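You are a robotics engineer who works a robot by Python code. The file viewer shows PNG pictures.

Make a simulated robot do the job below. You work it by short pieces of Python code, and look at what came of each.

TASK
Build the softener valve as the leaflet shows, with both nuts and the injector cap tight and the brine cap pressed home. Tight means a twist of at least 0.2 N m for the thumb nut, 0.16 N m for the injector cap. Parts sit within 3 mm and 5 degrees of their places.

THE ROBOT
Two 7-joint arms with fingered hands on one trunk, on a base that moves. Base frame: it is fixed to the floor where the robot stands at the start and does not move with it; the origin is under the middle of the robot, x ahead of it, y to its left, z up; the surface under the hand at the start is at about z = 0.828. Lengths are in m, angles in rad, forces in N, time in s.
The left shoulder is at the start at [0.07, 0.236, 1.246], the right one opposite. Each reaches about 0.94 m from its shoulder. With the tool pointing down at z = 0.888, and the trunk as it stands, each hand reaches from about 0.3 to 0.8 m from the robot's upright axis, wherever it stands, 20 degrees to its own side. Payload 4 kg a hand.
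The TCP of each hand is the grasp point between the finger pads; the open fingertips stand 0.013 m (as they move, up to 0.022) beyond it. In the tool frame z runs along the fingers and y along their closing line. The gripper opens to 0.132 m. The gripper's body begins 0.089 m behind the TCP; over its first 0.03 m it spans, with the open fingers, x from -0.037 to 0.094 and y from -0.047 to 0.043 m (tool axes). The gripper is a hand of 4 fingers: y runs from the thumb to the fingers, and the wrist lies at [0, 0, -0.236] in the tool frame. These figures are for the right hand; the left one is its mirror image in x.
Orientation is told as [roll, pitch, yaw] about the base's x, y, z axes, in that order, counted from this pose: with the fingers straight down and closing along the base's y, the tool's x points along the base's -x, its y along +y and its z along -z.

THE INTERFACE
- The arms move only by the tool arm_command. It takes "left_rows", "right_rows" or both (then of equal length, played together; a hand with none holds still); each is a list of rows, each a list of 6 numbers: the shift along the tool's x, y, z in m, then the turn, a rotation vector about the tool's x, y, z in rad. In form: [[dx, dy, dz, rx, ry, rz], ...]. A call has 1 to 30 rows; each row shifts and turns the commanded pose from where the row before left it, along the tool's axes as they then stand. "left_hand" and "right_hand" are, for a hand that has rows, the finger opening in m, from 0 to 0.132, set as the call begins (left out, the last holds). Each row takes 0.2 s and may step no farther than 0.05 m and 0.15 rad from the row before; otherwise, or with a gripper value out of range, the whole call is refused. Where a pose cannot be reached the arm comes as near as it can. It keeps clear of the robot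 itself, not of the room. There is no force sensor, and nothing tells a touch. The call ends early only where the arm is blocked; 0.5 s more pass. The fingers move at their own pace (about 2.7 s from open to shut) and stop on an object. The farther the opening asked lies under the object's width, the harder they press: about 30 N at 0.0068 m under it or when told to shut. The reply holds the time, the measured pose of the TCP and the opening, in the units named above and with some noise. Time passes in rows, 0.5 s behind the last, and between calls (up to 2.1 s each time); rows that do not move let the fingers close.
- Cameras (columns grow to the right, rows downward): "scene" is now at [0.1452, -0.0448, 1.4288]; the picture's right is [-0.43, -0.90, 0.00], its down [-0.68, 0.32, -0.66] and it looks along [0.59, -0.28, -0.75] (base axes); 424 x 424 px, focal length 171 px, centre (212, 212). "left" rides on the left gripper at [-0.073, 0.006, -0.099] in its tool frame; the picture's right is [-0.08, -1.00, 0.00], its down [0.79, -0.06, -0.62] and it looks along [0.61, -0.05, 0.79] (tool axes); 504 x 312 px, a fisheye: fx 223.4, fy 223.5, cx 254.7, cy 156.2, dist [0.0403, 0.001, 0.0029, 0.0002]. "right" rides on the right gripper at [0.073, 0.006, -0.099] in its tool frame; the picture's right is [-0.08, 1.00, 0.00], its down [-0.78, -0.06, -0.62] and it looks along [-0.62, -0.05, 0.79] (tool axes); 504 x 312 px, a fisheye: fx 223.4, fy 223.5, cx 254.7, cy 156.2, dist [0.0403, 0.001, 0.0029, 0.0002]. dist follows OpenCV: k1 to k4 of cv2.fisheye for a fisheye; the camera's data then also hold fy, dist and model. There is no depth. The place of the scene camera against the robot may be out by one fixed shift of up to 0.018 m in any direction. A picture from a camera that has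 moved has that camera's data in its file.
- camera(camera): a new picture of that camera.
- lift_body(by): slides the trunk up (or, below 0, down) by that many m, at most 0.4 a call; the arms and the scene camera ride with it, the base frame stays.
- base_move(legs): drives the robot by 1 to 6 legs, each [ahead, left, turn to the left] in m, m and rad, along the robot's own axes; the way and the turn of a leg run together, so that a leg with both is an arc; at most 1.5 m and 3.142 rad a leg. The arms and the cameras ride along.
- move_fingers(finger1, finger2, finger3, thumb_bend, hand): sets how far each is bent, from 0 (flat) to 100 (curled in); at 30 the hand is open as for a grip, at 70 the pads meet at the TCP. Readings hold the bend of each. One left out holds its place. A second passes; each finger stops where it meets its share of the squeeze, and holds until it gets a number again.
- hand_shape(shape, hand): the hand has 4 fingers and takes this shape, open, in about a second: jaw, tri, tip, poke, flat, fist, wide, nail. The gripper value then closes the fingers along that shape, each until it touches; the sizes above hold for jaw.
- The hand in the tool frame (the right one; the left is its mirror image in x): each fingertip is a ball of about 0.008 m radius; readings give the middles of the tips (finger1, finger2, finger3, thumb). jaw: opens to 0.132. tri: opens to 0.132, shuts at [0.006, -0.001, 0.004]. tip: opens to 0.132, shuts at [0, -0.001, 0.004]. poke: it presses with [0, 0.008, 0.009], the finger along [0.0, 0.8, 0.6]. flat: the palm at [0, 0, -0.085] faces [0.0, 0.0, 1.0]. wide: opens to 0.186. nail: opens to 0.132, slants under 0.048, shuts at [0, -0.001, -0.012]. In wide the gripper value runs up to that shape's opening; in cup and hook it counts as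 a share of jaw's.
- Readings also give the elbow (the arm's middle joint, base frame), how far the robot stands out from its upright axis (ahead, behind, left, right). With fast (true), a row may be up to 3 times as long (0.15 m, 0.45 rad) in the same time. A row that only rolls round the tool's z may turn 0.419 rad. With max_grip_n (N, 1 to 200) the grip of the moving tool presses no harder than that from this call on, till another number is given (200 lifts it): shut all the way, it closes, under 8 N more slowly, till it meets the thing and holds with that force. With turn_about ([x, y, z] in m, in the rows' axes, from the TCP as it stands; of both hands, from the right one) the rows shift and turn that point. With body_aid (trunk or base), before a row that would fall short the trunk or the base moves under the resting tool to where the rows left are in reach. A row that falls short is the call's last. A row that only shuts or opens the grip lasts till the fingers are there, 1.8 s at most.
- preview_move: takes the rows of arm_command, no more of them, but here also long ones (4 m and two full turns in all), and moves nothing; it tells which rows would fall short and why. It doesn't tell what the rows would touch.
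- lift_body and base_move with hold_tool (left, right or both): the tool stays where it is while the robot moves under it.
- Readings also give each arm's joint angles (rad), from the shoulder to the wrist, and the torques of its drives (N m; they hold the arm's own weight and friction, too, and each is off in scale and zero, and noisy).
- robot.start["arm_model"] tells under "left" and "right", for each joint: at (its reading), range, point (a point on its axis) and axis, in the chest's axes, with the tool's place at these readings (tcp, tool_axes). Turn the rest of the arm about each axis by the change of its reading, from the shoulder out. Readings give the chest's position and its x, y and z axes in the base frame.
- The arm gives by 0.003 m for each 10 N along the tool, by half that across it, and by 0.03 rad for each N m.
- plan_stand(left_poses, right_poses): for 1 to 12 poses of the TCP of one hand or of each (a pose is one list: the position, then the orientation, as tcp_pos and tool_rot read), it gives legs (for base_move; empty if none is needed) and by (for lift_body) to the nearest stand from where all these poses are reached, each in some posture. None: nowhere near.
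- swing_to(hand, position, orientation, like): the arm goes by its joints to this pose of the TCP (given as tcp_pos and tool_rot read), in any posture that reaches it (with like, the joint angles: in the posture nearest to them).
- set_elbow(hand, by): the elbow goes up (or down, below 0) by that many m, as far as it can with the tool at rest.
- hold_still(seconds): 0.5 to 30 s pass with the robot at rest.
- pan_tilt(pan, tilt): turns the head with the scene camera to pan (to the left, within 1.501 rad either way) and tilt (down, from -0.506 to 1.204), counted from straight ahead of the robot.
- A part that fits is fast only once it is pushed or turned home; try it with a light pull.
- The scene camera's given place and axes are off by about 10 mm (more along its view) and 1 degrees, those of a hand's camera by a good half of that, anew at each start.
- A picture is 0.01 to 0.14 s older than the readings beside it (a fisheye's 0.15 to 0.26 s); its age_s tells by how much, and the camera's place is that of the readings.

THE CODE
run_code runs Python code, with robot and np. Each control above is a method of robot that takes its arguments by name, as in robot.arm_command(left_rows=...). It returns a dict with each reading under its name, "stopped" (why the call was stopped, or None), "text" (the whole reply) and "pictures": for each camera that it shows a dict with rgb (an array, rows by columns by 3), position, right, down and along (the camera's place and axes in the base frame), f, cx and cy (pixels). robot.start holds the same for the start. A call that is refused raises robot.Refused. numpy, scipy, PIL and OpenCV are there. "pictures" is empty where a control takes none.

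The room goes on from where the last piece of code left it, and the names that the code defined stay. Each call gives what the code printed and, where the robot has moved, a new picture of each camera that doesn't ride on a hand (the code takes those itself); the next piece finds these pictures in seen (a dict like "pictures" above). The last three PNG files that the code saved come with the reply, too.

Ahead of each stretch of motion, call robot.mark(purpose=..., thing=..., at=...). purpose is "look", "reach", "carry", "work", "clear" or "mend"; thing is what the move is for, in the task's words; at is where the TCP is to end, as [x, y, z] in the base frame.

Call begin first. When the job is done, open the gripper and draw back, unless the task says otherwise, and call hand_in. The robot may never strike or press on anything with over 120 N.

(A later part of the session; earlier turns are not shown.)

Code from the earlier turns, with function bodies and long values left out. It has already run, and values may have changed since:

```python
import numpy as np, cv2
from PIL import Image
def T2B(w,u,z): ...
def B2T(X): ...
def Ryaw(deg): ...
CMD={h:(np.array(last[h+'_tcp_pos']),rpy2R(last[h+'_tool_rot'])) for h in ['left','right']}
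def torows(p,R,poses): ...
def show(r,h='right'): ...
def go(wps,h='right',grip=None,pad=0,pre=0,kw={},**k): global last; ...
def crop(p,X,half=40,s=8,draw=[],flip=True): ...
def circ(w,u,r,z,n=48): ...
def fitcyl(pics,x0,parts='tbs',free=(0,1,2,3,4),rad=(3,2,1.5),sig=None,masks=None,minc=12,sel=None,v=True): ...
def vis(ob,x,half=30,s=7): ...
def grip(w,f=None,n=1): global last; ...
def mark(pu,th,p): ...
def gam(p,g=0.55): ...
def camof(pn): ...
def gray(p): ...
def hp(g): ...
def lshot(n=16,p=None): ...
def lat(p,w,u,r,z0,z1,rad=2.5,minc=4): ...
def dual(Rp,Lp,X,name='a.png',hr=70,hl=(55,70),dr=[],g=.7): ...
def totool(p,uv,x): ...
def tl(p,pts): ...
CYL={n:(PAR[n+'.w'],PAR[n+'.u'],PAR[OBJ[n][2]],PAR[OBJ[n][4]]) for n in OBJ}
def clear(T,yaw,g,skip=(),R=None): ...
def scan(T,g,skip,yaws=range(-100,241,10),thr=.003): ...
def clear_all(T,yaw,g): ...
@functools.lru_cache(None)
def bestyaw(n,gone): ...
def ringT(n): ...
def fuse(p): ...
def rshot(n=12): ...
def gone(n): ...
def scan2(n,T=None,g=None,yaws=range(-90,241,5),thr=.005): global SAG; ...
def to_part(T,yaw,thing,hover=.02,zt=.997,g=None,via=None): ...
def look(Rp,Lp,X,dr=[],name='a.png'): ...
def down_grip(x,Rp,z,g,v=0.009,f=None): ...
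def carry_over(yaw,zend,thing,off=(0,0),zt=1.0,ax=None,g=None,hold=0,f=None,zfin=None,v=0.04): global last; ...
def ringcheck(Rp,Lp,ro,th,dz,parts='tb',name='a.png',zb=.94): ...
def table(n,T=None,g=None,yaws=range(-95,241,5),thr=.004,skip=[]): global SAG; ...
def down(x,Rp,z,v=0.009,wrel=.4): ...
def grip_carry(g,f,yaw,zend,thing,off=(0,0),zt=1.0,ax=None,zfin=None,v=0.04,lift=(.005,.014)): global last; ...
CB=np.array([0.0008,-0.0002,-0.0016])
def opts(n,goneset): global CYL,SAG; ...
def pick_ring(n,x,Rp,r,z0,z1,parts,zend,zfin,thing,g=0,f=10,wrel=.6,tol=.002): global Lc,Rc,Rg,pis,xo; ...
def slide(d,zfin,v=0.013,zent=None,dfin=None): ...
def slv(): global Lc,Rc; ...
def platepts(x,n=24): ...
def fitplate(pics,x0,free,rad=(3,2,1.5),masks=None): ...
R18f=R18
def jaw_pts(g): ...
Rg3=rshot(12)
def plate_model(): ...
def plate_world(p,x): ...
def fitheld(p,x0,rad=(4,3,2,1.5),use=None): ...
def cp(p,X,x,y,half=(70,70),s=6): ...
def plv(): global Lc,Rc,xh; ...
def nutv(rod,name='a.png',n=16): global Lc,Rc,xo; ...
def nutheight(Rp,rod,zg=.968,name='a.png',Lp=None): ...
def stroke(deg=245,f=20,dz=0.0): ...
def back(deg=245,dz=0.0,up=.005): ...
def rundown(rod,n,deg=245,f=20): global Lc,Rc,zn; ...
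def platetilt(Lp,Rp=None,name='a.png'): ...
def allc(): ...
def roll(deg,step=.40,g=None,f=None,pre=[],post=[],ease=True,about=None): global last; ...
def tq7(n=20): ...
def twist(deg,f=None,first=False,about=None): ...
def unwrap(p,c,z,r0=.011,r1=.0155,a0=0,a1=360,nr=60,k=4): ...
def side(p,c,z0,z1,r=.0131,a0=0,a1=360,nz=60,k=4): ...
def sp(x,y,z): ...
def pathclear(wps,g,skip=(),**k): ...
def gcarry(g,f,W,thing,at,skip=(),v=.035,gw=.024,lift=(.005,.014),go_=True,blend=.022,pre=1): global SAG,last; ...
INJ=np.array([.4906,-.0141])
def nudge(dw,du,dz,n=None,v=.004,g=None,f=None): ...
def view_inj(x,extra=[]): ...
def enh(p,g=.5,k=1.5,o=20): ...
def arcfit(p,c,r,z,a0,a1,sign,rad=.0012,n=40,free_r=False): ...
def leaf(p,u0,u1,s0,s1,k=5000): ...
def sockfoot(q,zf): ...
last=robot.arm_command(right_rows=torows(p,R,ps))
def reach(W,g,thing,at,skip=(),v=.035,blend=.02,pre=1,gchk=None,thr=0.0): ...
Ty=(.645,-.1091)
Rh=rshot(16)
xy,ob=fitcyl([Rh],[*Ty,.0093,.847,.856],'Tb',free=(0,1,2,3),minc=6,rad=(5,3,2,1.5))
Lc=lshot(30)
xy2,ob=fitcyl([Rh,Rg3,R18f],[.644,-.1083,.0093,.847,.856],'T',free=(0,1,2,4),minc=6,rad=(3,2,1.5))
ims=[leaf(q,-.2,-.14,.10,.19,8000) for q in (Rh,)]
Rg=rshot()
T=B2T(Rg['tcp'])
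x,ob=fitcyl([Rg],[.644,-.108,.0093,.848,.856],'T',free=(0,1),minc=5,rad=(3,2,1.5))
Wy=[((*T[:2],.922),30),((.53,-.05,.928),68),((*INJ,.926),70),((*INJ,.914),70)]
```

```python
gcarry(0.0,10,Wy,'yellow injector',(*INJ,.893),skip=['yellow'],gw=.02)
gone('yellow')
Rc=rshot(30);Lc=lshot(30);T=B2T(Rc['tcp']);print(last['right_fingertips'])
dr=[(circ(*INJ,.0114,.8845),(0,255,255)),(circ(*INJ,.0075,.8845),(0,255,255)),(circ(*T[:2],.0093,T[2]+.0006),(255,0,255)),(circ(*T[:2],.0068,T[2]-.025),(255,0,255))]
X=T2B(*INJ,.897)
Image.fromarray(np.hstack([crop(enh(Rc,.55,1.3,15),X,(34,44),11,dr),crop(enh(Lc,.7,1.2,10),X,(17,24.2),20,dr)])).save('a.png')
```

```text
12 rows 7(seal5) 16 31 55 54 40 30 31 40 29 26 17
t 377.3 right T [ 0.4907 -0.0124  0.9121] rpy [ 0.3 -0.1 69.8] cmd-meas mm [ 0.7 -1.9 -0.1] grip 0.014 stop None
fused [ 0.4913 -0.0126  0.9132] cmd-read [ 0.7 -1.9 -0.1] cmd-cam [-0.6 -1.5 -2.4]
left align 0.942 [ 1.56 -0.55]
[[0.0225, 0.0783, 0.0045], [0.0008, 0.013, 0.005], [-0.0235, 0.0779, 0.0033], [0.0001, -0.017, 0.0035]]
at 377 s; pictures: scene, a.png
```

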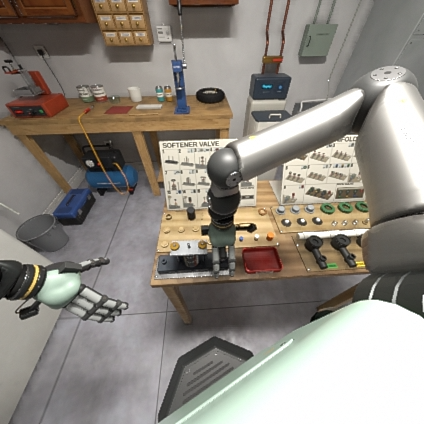

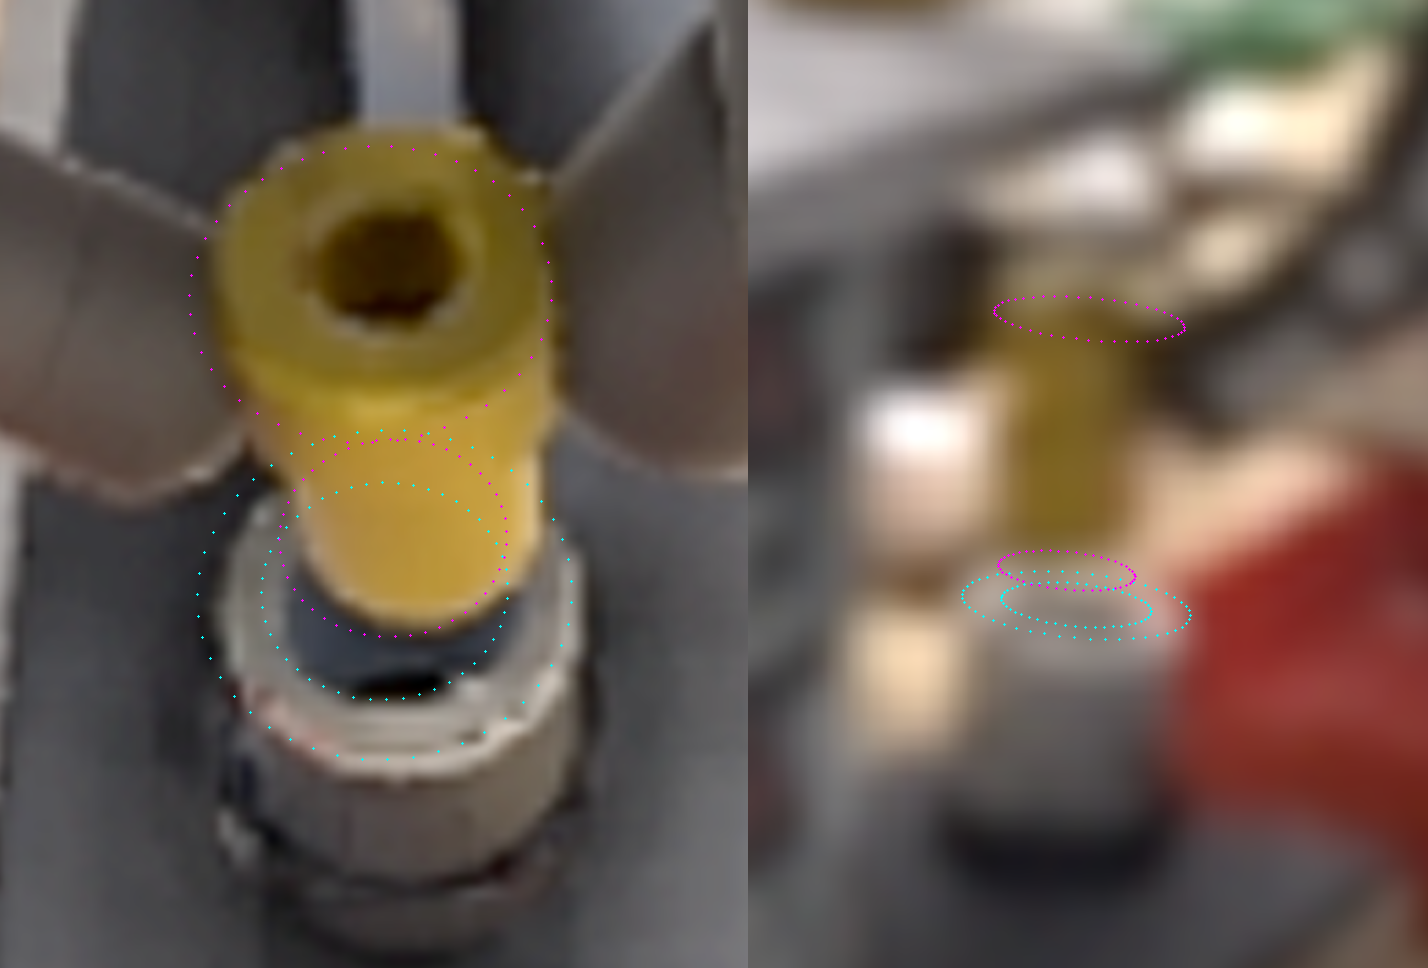

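```python
def chan(p,w,gain=1.,off=0.,norm=True):
    q={k:v for k,v in p.items() if k!='_f'};a=p['rgb'].astype(float);c=a@np.array(w,float)
    if norm:c=c/(a.sum(2)+30)*300
    q['rgb']=np.repeat(np.clip(c*gain+off,0,255)[...,None],3,2).astype(np.uint8);return q
YR=chan(Rc,[.5,.5,-1],1.5);YL=chan(Lc,[0,1,-1],2.2)
bore=arcfit(Rc,(.4916,-.0141),.0075,.8845,185,355,+1,rad=.0015,free_r=True);outer=arcfit(Rc,(.4916,-.0141),.0114,.8835,165,375,-1,rad=.0015,free_r=True)
print('bore',bore.round(4),'outer',outer.round(4))
for z in (.888,.8895,.891): print(z,arcfit(YR,(.4925,-.0135),.007,z,180,360,-1,rad=.0015,free_r=True).round(4))
for z in (.914,.915,.916): print(z,arcfit(Rc,(.492,-.012),.004,z,0,360,+1,rad=.0015,free_r=True).round(4))
dr=[(circ(*bore[:2],.0075,.8845),(0,255,255)),(circ(.4925,-.0135,.007,.8895),(255,0,255)),(circ(.492,-.0125,.0093,.9155),(255,0,255))]
Image.fromarray(np.hstack([crop(YR,X,(34,44),11,dr),crop(YL,X,(17,24.2),20,dr)])).save('a.png')
```

```text
bore [ 0.4915 -0.0144  0.0075] outer [ 0.4917 -0.0152  0.011 ]
0.888 [ 0.4931 -0.0116  0.0078]
0.8895 [ 0.4931 -0.0124  0.0077]
0.891 [ 0.4931 -0.0132  0.0076]
0.914 [ 0.4923 -0.0113  0.0036]
0.915 [ 0.4923 -0.012   0.0036]
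0.916 [ 0.4923 -0.0127  0.0036]
at 377 s; pictures: a.png
```

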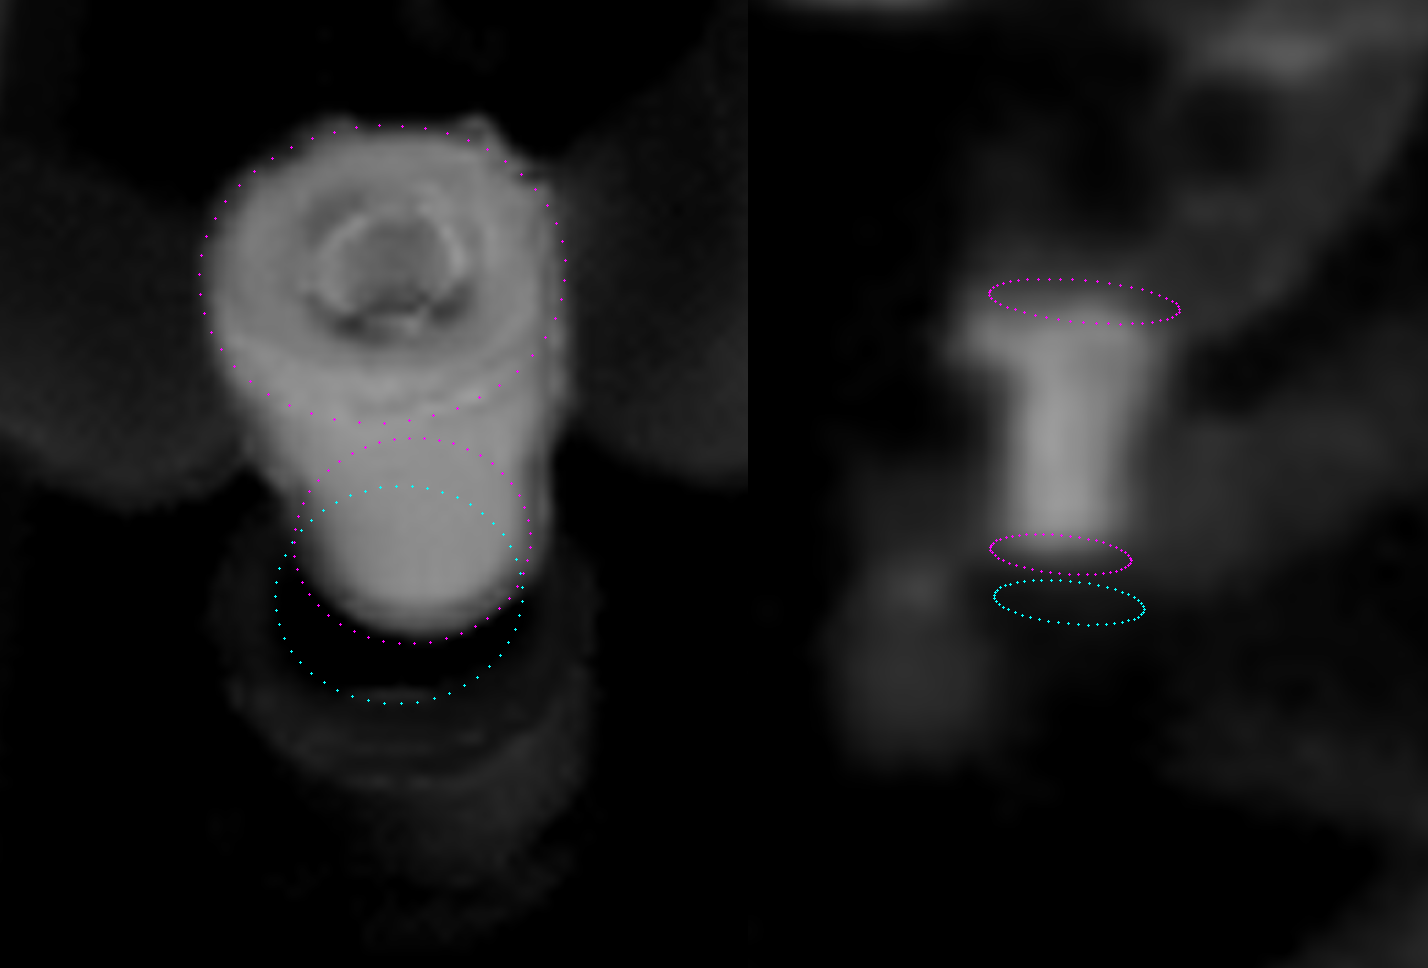

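```python
nudge(-.0013,.0002,-.0047,n=3)
Rc0=Rc;Rc=rshot(30);Lc=lshot(30);T=B2T(Rc['tcp'])
def ycheck(zb,r=.007):
    YR=chan(Rc,[.5,.5,-1],1.5);YL=chan(Lc,[0,1,-1],2.2)
    outer=arcfit(Rc,(.4912,-.0145),.011,.8835,165,375,-1,rad=.0015);sh=arcfit(YR,(.4915,-.014),r,zb,180,360,-1,rad=.0015)
    print('outer',outer.round(4),'shank',sh.round(4))
    dr=[(circ(*outer[:2],.011,.8835),(0,255,255)),(circ(*sh[:3],zb),(255,0,255))]
    X=T2B(*INJ,.89)
    Image.fromarray(np.hstack([crop(enh(Rc,.55,1.3,15),X,(28,32),15),crop(YL,X,(17,24),20,dr)])).save('a.png')
ycheck(T[2]-.0225)
```

```text
t 378.3 right T [ 0.4904 -0.0135  0.9078] rpy [ 0.3 -0.1 69.8] cmd-meas mm [-0.3 -0.6 -0.5] grip 0.014 stop None
fused [ 0.4902 -0.013   0.9079] cmd-read [-0.3 -0.6 -0.5] cmd-cam [-0.  -1.6 -0.8]
left align 0.943 [ 1.62 -0.74]
outer [ 0.4916 -0.0153  0.011 ] shank [ 0.492  -0.0142  0.007 ]
at 378 s; pictures: scene, a.png
```

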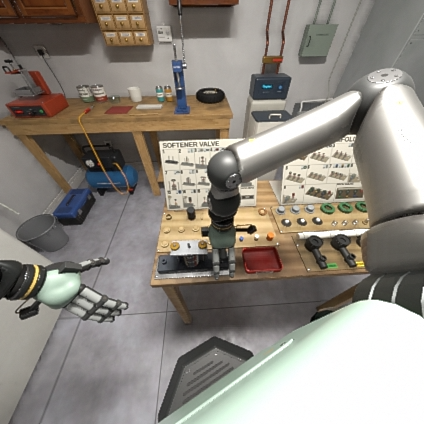

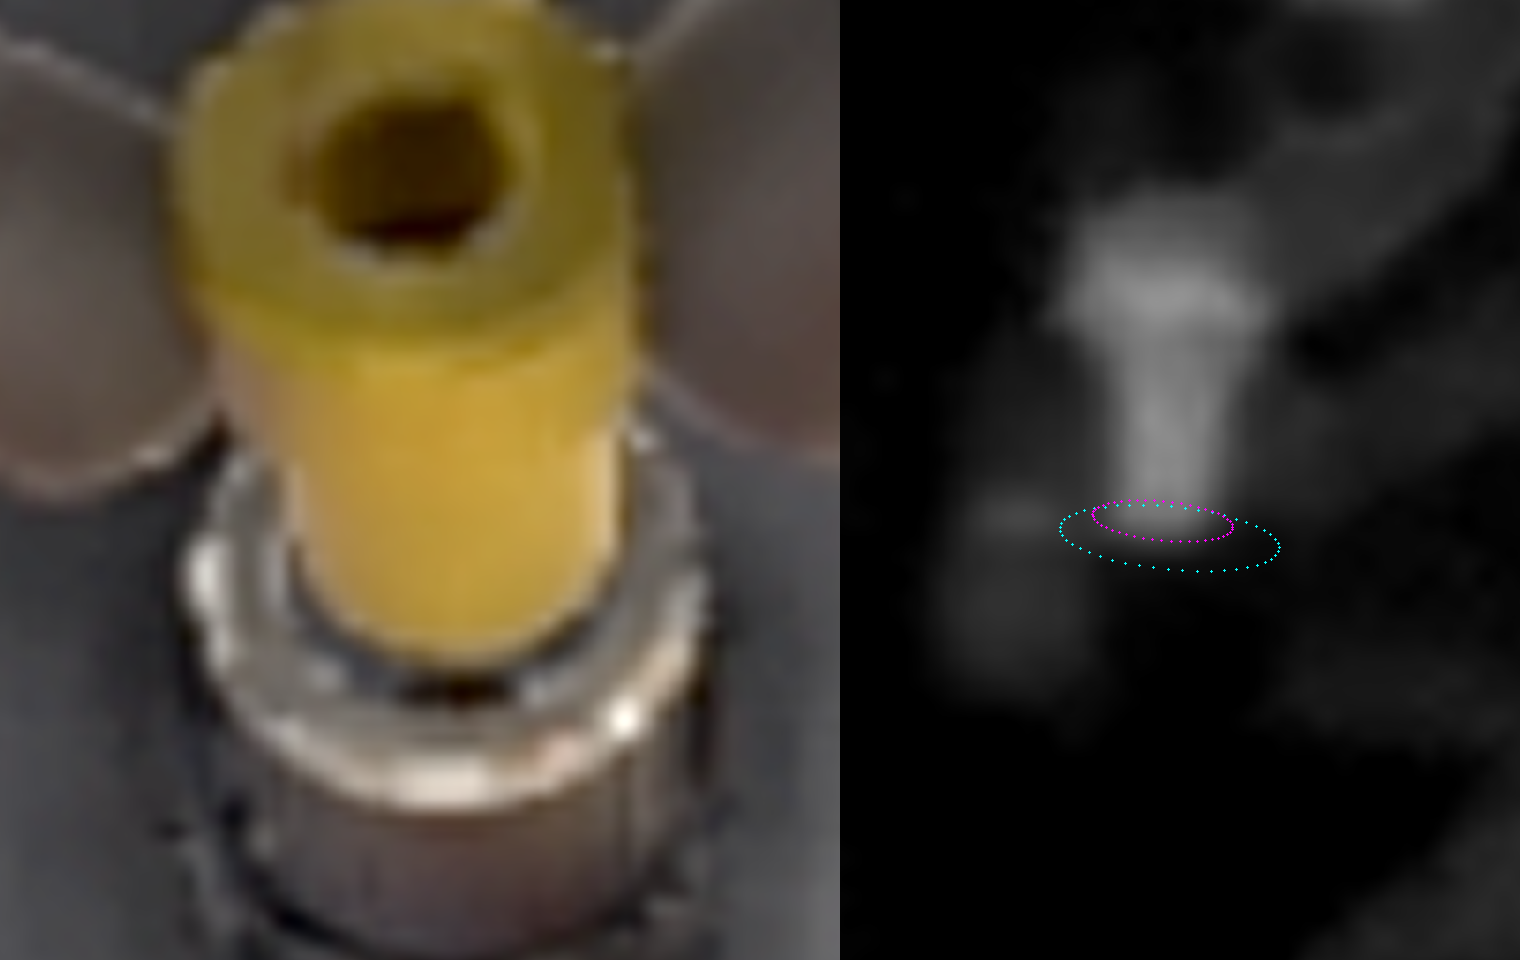

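```python
p,R=CMD['right']
ps=[(p+T2B(*d),R) for d in [(-.0002,-.0005,-.0003),(-.0002,-.0005,-.002),(-.0002,-.0005,-.0045)]]
last=robot.arm_command(right_rows=torows(p,R,ps));CMD['right']=ps[-1];show(last)
Rc1=Rc;Rc=rshot(20)
Image.fromarray(np.hstack([crop(enh(q,.55,1.3,15),q['tcp']+[0,0,-.012],(28,36),12) for q in (Rc1,Rc)])).save('a.png')
print(last['right_fingertips'])
```

```text
t 379.3 right T [ 0.4886 -0.0133  0.9037] rpy [-0.1  0.1 70. ] cmd-meas mm [ 1.3 -1.3 -0.9] grip 0.014 stop None
fused [ 0.489  -0.0136  0.9038] cmd-read [ 1.3 -1.3 -0.9] cmd-cam [ 0.5 -0.7 -1.1]
[[0.0225, 0.0783, 0.0045], [0.0008, 0.013, 0.005], [-0.0235, 0.0779, 0.0033], [0.0001, -0.017, 0.0035]]
at 379 s; pictures: scene, a.png
```

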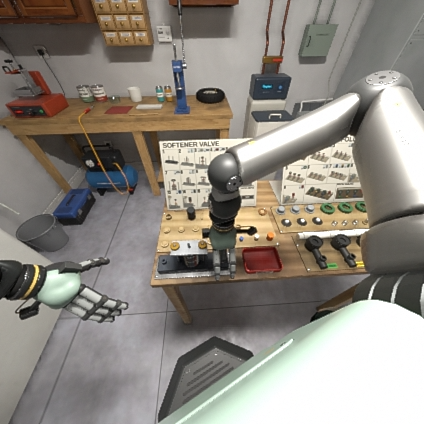

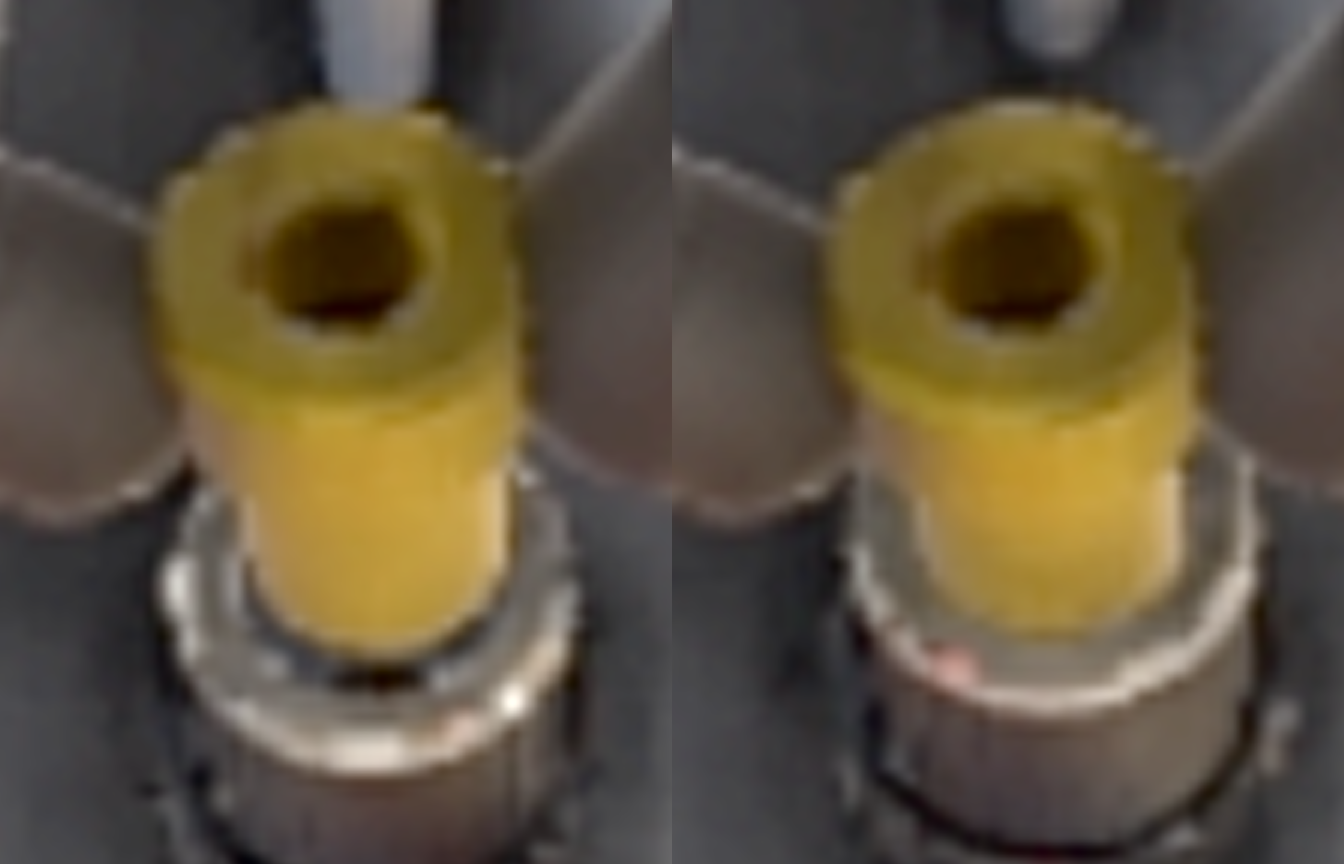

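```python
nudge(.0004,.0001,-.0088,v=.004)
mark('clear','yellow injector',CMD['right'][0])
grip(.026)
Rc2=Rc;Rc=rshot(20);Lc=lshot(30)
X=T2B(*INJ,.885)
dr=[(circ(*INJ,.0114,.8845),(0,255,255)),(circ(*INJ,.0093,.8925),(255,0,255))]
Image.fromarray(np.hstack([crop(enh(Rc,.55,1.3,15),X,(34,40),11,dr),crop(enh(Lc,.7,1.2,10),X,(17,22),20,dr)])).save('a.png')
for z in (.892,.893,.894,.896): print(z,arcfit(Rc,INJ,.0036,z,0,360,+1,rad=.002).round(4))
```

```text
t 380.7 right T [ 0.49   -0.0146  0.8969] rpy [-0.2  0.1 70. ] cmd-meas mm [ 0.3  0.1 -2.9] grip 0.014 stop None
t 382.2 right T [ 0.4901 -0.0146  0.897 ] rpy [-0.2  0.1 70. ] cmd-meas mm [ 0.2  0.1 -3. ] grip 0.026 stop None
[0.0003, 0.0215, 0.0052] [0.0, -0.0226, 0.0037]
fused [ 0.4905 -0.0138  0.8967] cmd-read [ 0.2  0.1 -3. ] cmd-cam [-0.5 -1.5 -2.3]
left align 0.918 [ 1.61 -0.76]
0.892 [ 0.4912 -0.0122  0.0036]
0.893 [ 0.4913 -0.0129  0.0036]
0.894 [ 0.4913 -0.0136  0.0036]
0.896 [ 0.4914 -0.015   0.0036]
at 382 s; pictures: scene, a.png
```

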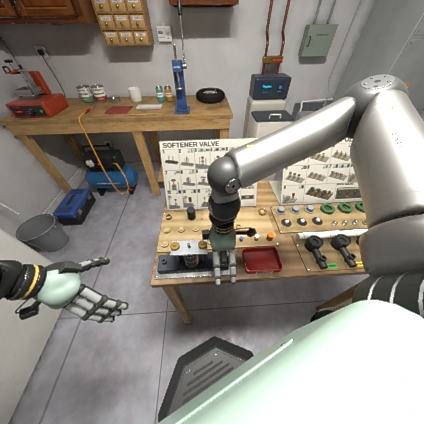

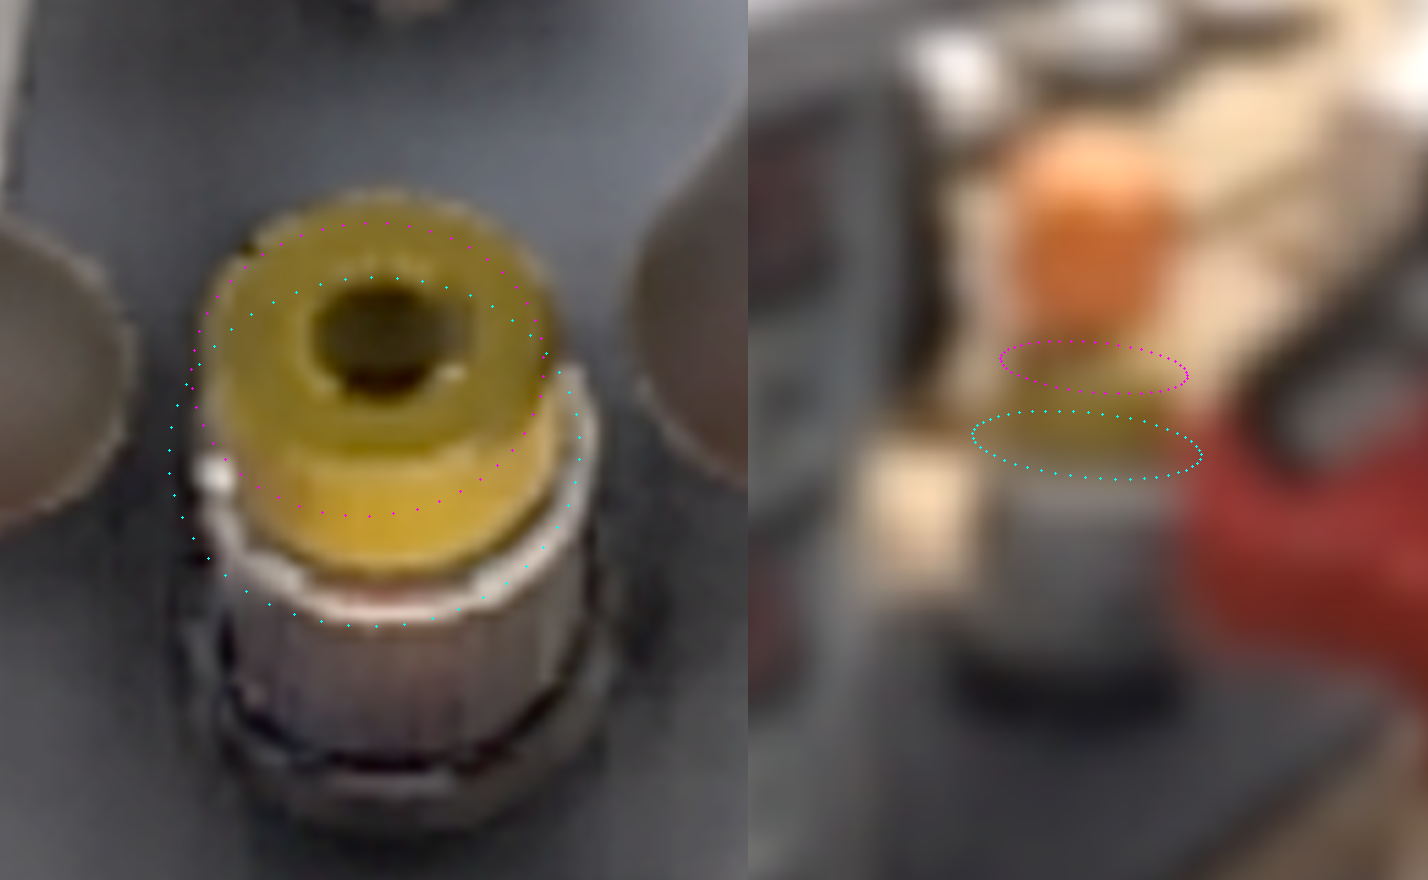

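```python
CYL['inj3']=(*INJ,.0095,.894)
T=B2T(CMD['right'][0])-CB;Tb=(.5793,-.1072)
reach([((*T[:2],.925),70),((.56,-.09,.93),35),((*Tb,.91),-22),((*Tb,.870),-25)],None,'blue nozzle',(*Tb,.846),skip=['inj'],gchk=.026,pre=0)
Rh=rshot(16);Rh_b=Rh
xb,ob=fitcyl([Rh],[*Tb,.0077,.8368,.8457],'tb',free=(0,1,2),minc=6,rad=(5,3,2,1.5))
Image.fromarray(vis(ob,xb,32,12)).save('a.png')
Image.fromarray(cv2.resize(gam(Rh,.8)['rgb'][::-1,::-1],None,fx=2.5,fy=2.5,interpolation=cv2.INTER_CUBIC)).save('b.png')
```

```text
15 rows 8(inj3) 19 24 31 32 34 28 24 26 29 32 34 43 24 15
t 385.7 right T [ 0.5792 -0.1082  0.8703] rpy [ -0.1   0.2 -25.3] cmd-meas mm [ 0.9  0.8 -2.3] grip 0.026 stop None
fused [ 0.5797 -0.1086  0.8697] cmd-read [ 0.9  0.8 -2.3] cmd-cam [-0.1  1.6 -1.1]
[ 0.5791 -0.1096  0.0074  0.8368  0.8457] med res 0.16 n 43
at 386 s; pictures: scene, a.png, b.png
```

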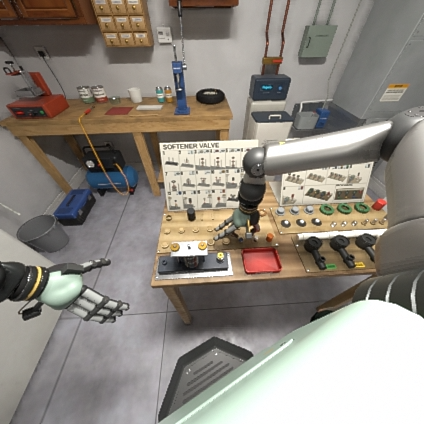

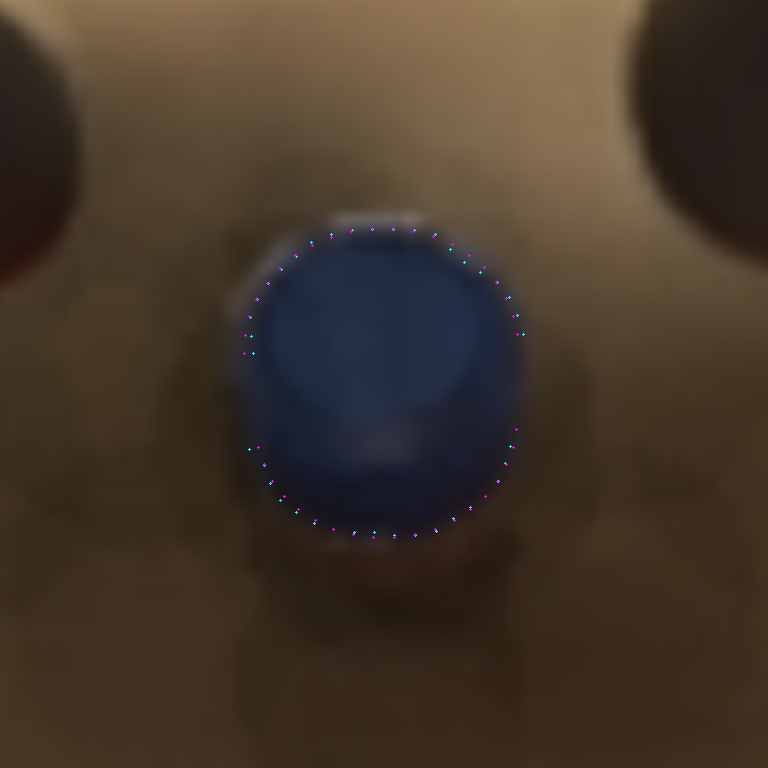

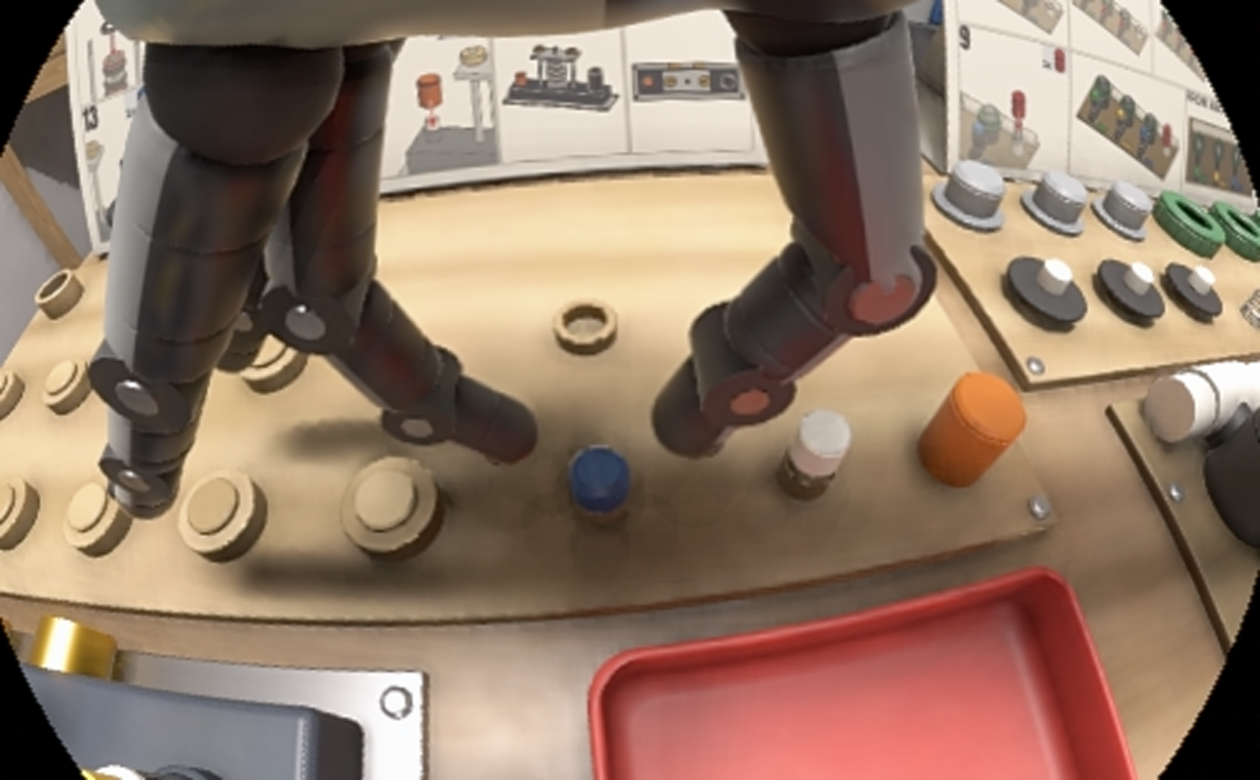

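```python
down((.5793,-.1094),Rh,.8456,wrel=.6)
Rg=rshot()
BL=lambda p:chan(p,[-1,0,1],2.5,60)
T=B2T(Rg['tcp']);x,ob=fitcyl([BL(Rg)],[.5793,-.1094,.0078,.8368,.8452],'tb',free=(0,1,2),minc=5,rad=(4,3,2,1.5))
print('part-tcp tool',(Rg['R'].T@T2B(*(x[:2]-T[:2]),0)*1e3).round(1))
Image.fromarray(crop(gam(Rg,.6),T2B(*x[:2],.842),(60,45),9,[(circ(*x[:3],x[3]),(255,0,255)),(circ(*x[:3],x[4]),(255,0,255))])).save('a.png')
Wb=[((*T[:2],.915),-22),((.55,-.085,.925),45),((*INJ,.928),70),((*INJ,.912),70)]
gcarry(0.0,10,Wb,'blue nozzle',(*INJ,.903),skip=['blue'],go_=False,gw=.017)
```

```text
t 387.2 right T [ 0.578  -0.1099  0.8452] rpy [  0.1   0.1 -25.2] cmd-meas mm [ 1.8  1.1 -1.4] grip 0.026 stop None
fused [ 0.5788 -0.1101  0.8453] cmd-read [ 1.8  1.1 -1.4] cmd-cam [ 0.4  1.6 -1.7]
[ 0.5783 -0.1092  0.0073  0.8368  0.8452] med res 0.28 n 42
part-tcp tool [0.5 0.9 0. ]
17 rows 7(seal5) 12 24 43 34 27 22 21 24 20 17 18 23 30 21 16 7(inj3)
every row is in reach
right fingertips at the last pose, as now bent (base frame): [[0.346, -0.182, 0.923], [0.431, -0.189, 0.906], [0.366, -0.141, 0.919], [0.472, -0.204, 0.907]]
at 387 s; pictures: scene, a.png
```

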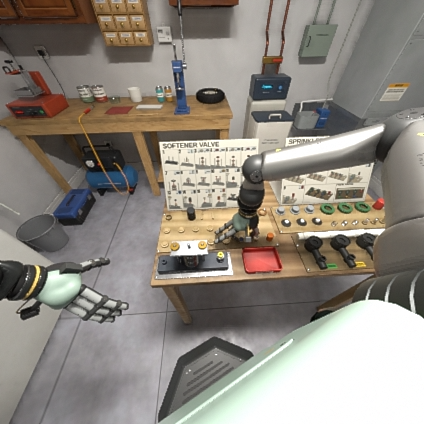

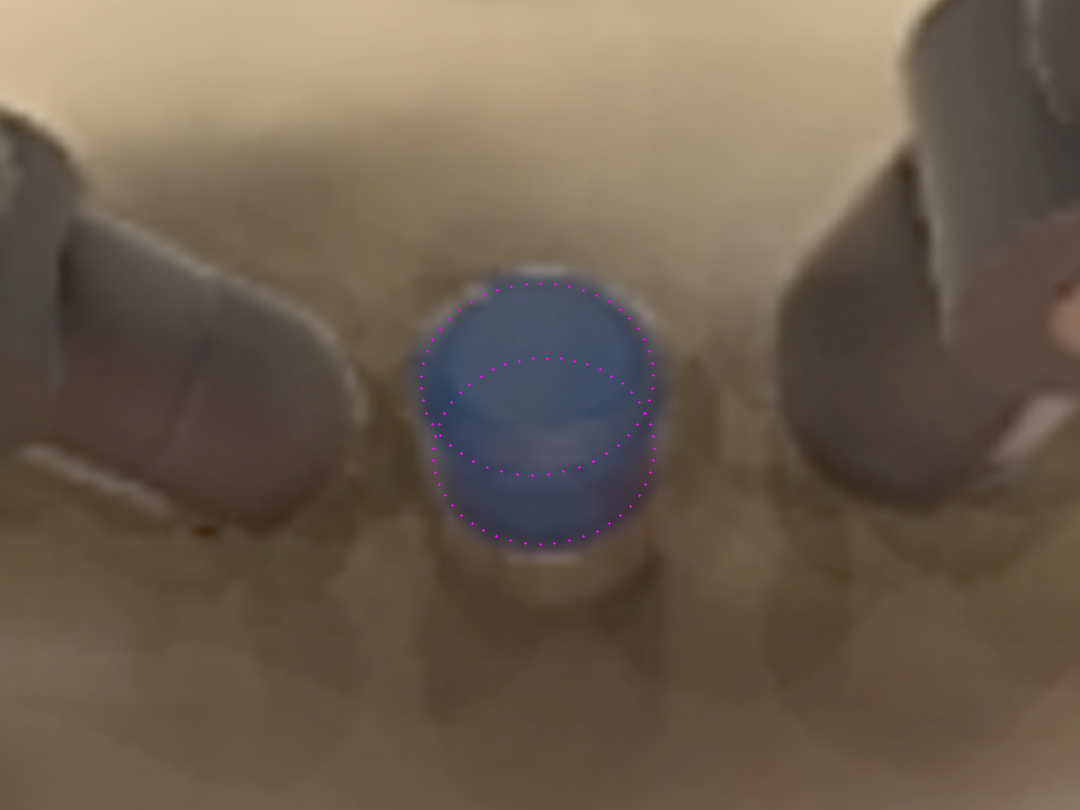

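```python
Wb[-1]=((.4908,-.0143,.912),70)
gcarry(0.0,10,Wb,'blue nozzle',(*INJ,.903),skip=['blue'],gw=.017)
gone('blue')
Rc=rshot(30);Lc=lshot(30);T=B2T(Rc['tcp']);print(last['right_fingertips'])
dr=[(circ(*INJ,.0093,.8935),(0,255,255)),(circ(*INJ,.0036,.8935,20),(0,255,255)),(circ(*T[:2],.0078,T[2]+.001),(255,0,255)),(circ(*T[:2],.0078,T[2]-.0075),(255,0,255)),(circ(*T[:2],.003,T[2]-.0135,20),(255,0,255))]
X=T2B(*INJ,.90)
Image.fromarray(np.hstack([crop(enh(Rc,.55,1.3,15),X,(28,32),15,dr),crop(enh(Lc,.7,1.2,10),X,(15,20),24,dr)])).save('a.png')
```

```text
17 rows 7(seal5) 12 24 43 34 27 22 21 24 20 17 18 23 30 21 16 7(inj3)
t 392.1 right T [ 0.4877 -0.014   0.9121] rpy [-0.2  0.2 69.9] cmd-meas mm [ 3.9 -0.5 -2.1] grip 0.013 stop None
fused [ 0.4884 -0.0141  0.9124] cmd-read [ 3.9 -0.5 -2.1] cmd-cam [ 2.5 -0.2 -2.7]
left align 0.938 [ 1.5  -0.63]
[[0.023, 0.079, 0.003], [-0.0003, 0.0132, 0.0051], [-0.0233, 0.084, 0.0015], [-0.0006, -0.0152, 0.0032]]
at 392 s; pictures: scene, a.png
```

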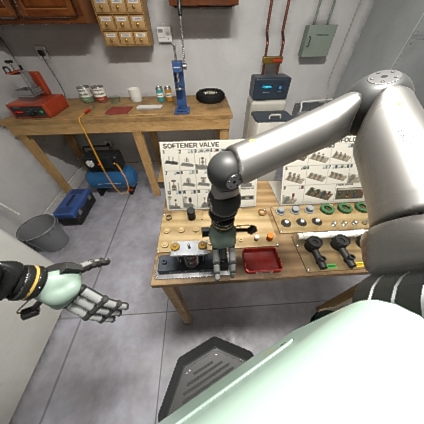

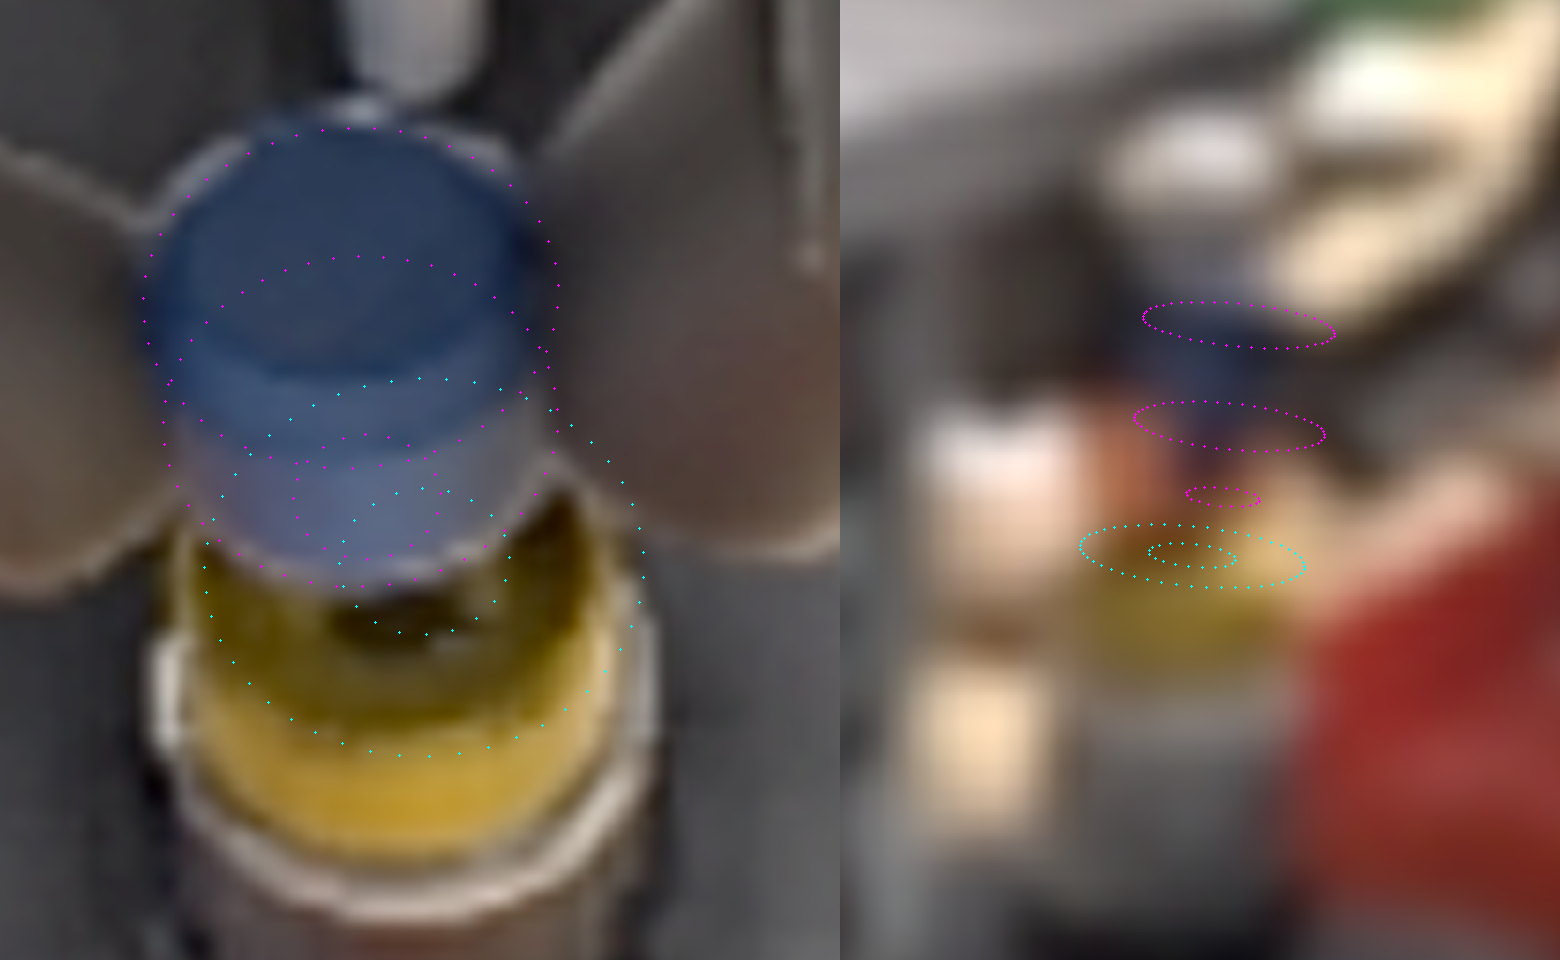

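```python
def ycentre(q):
    o=arcfit(q,(.490,-.0148),.011,.8835,175,365,-1,rad=.0018);yb=arcfit(chan(q,[.5,.5,-1],1.5),(.490,-.0145),.0093,.8845,195,345,-1,rad=.0018)
    print('screen outer',o.round(4),'yellow foot',yb.round(4));return o,yb
o,yb=ycentre(Rc)
print('hole near edge',arcfit(Rc,(.4893,-.0147),.0036,.8935,215,325,+1,rad=.0012).round(4))
Bq=BL(Rc)
for z in (.905,.906,.907): print(z,arcfit(Bq,(.4883,-.0148),.0078,z,195,345,-1,rad=.0015).round(4))
for z in (.914,.915,.916): print(z,arcfit(Rc,(.4883,-.0148),.0062,z,200,340,+1,rad=.0012).round(4))
# same features at the pick, where the heights are known
print('pick',arcfit(BL(Rg),(.5783,-.1092),.0078,.8368,100,250,-1,rad=.0015).round(4),B2T(Rg['tcp']).round(4))
dr=[(circ(*INJ,.0093,.8935),(0,255,255)),(circ(*INJ,.0093,.8845),(0,255,255)),(circ(.4893,-.015,.0078,.9066),(255,0,255)),(circ(.4893,-.015,.0078,.915),(255,0,255)),(circ(.4893,-.015,.003,.9003,20),(255,0,255))]
Image.fromarray(np.hstack([crop(chan(Lc,[-1,0,1],3,110),X,(15,20),24,dr),crop(chan(Lc,[0,1,-1],2.2,20),X,(15,20),24,dr)])).save('a.png')
```

```text
screen outer [ 0.4896 -0.0154  0.011 ] yellow foot [ 0.4888 -0.0151  0.0093]
hole near edge [ 0.4892 -0.0149  0.0036]
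0.905 [ 0.4886 -0.0143  0.0078]
0.906 [ 0.4886 -0.0149  0.0078]
0.907 [ 0.4887 -0.0155  0.0078]
0.914 [ 0.4887 -0.016   0.0062]
0.915 [ 0.4882 -0.0132  0.0062]
0.916 [ 0.4882 -0.0138  0.0062]
pick [ 0.5784 -0.1093  0.0078] [ 0.5788 -0.1101  0.8453]
at 392 s; pictures: a.png
```

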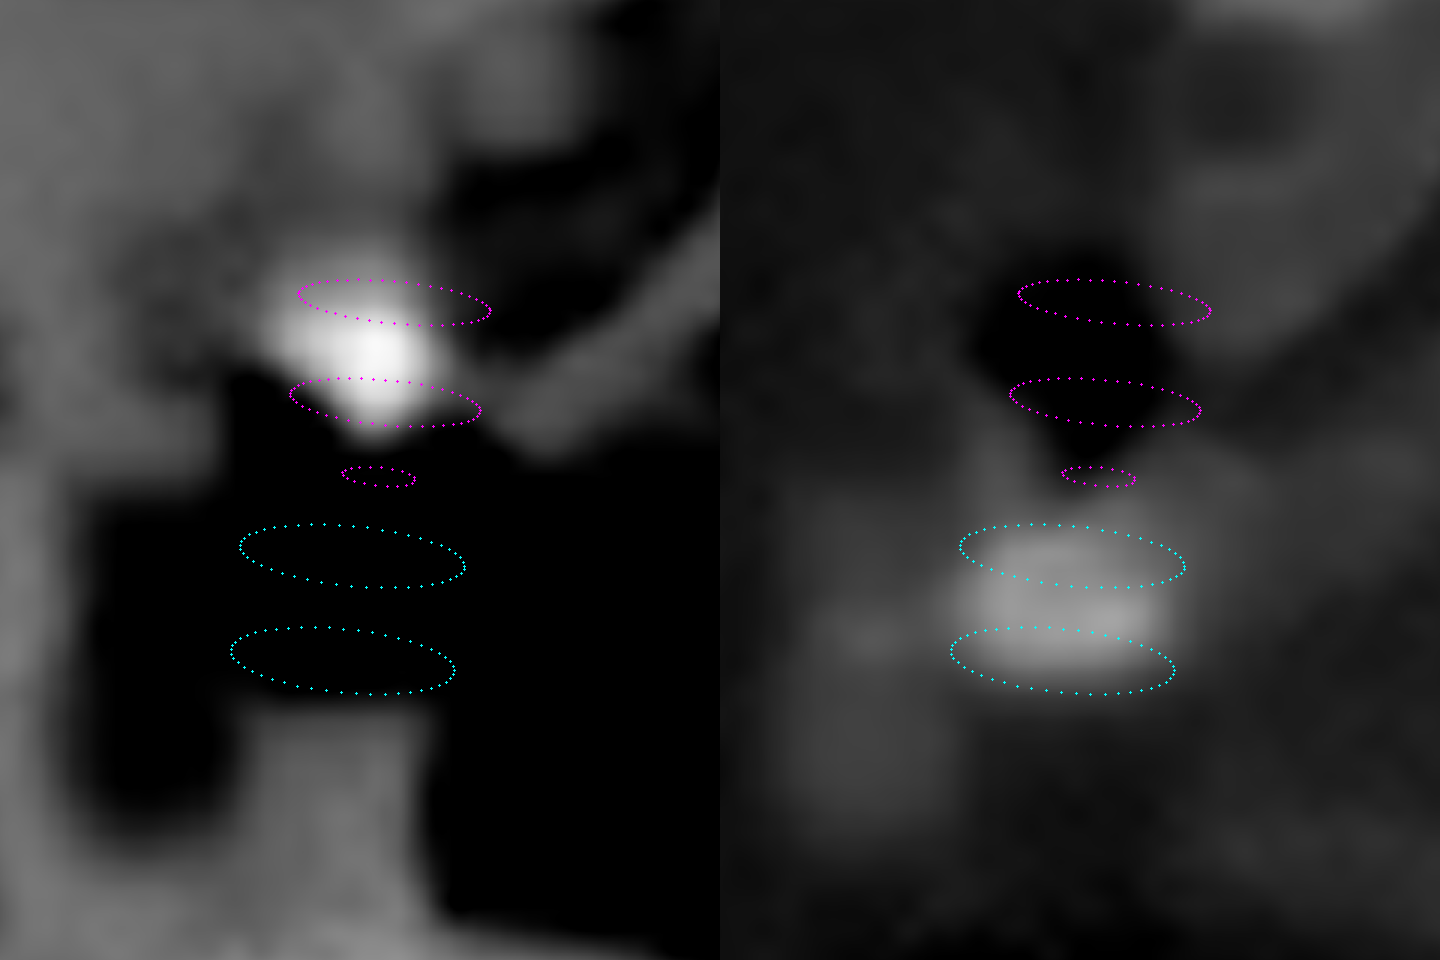

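```python
nudge(-.0016,.0002,-.0042,n=3)
Rc0=Rc;Rc=rshot(30);Lc=lshot(30);T=B2T(Rc['tcp'])
def bcheck():
    o,yb=ycentre(Rc);z=T[2]-.0064
    b=arcfit(BL(Rc),(T[0]+.0002,T[1]-.0008),.0078,z,195,345,-1,rad=.0015);print('blue foot',b.round(4),z)
    dr=[(circ(*INJ,.0093,.8935),(0,255,255)),(circ(*INJ,.003,z-.006,20),(255,0,255))]
    X=T2B(*INJ,.897)
    Image.fromarray(np.hstack([crop(enh(Rc,.55,1.3,15),X,(28,32),15),crop(enh(Lc,.7,1.3,10),X,(15,20),24,dr)])).save('a.png')
bcheck()
```

```text
t 392.9 right T [ 0.4884 -0.0142  0.9079] rpy [-0.1  0.2 69.9] cmd-meas mm [ 1.6 -0.1 -2.1] grip 0.0131 stop None
fused [ 0.4892 -0.0143  0.9079] cmd-read [ 1.6 -0.1 -2.1] cmd-cam [-0.   0.1 -2.1]
left align 0.932 [ 1.61 -0.82]
screen outer [ 0.4909 -0.0158  0.011 ] yellow foot [ 0.4908 -0.0158  0.0093]
blue foot [ 0.4893 -0.0154  0.0078] 0.9015171390043875
at 393 s; pictures: scene, a.png
```

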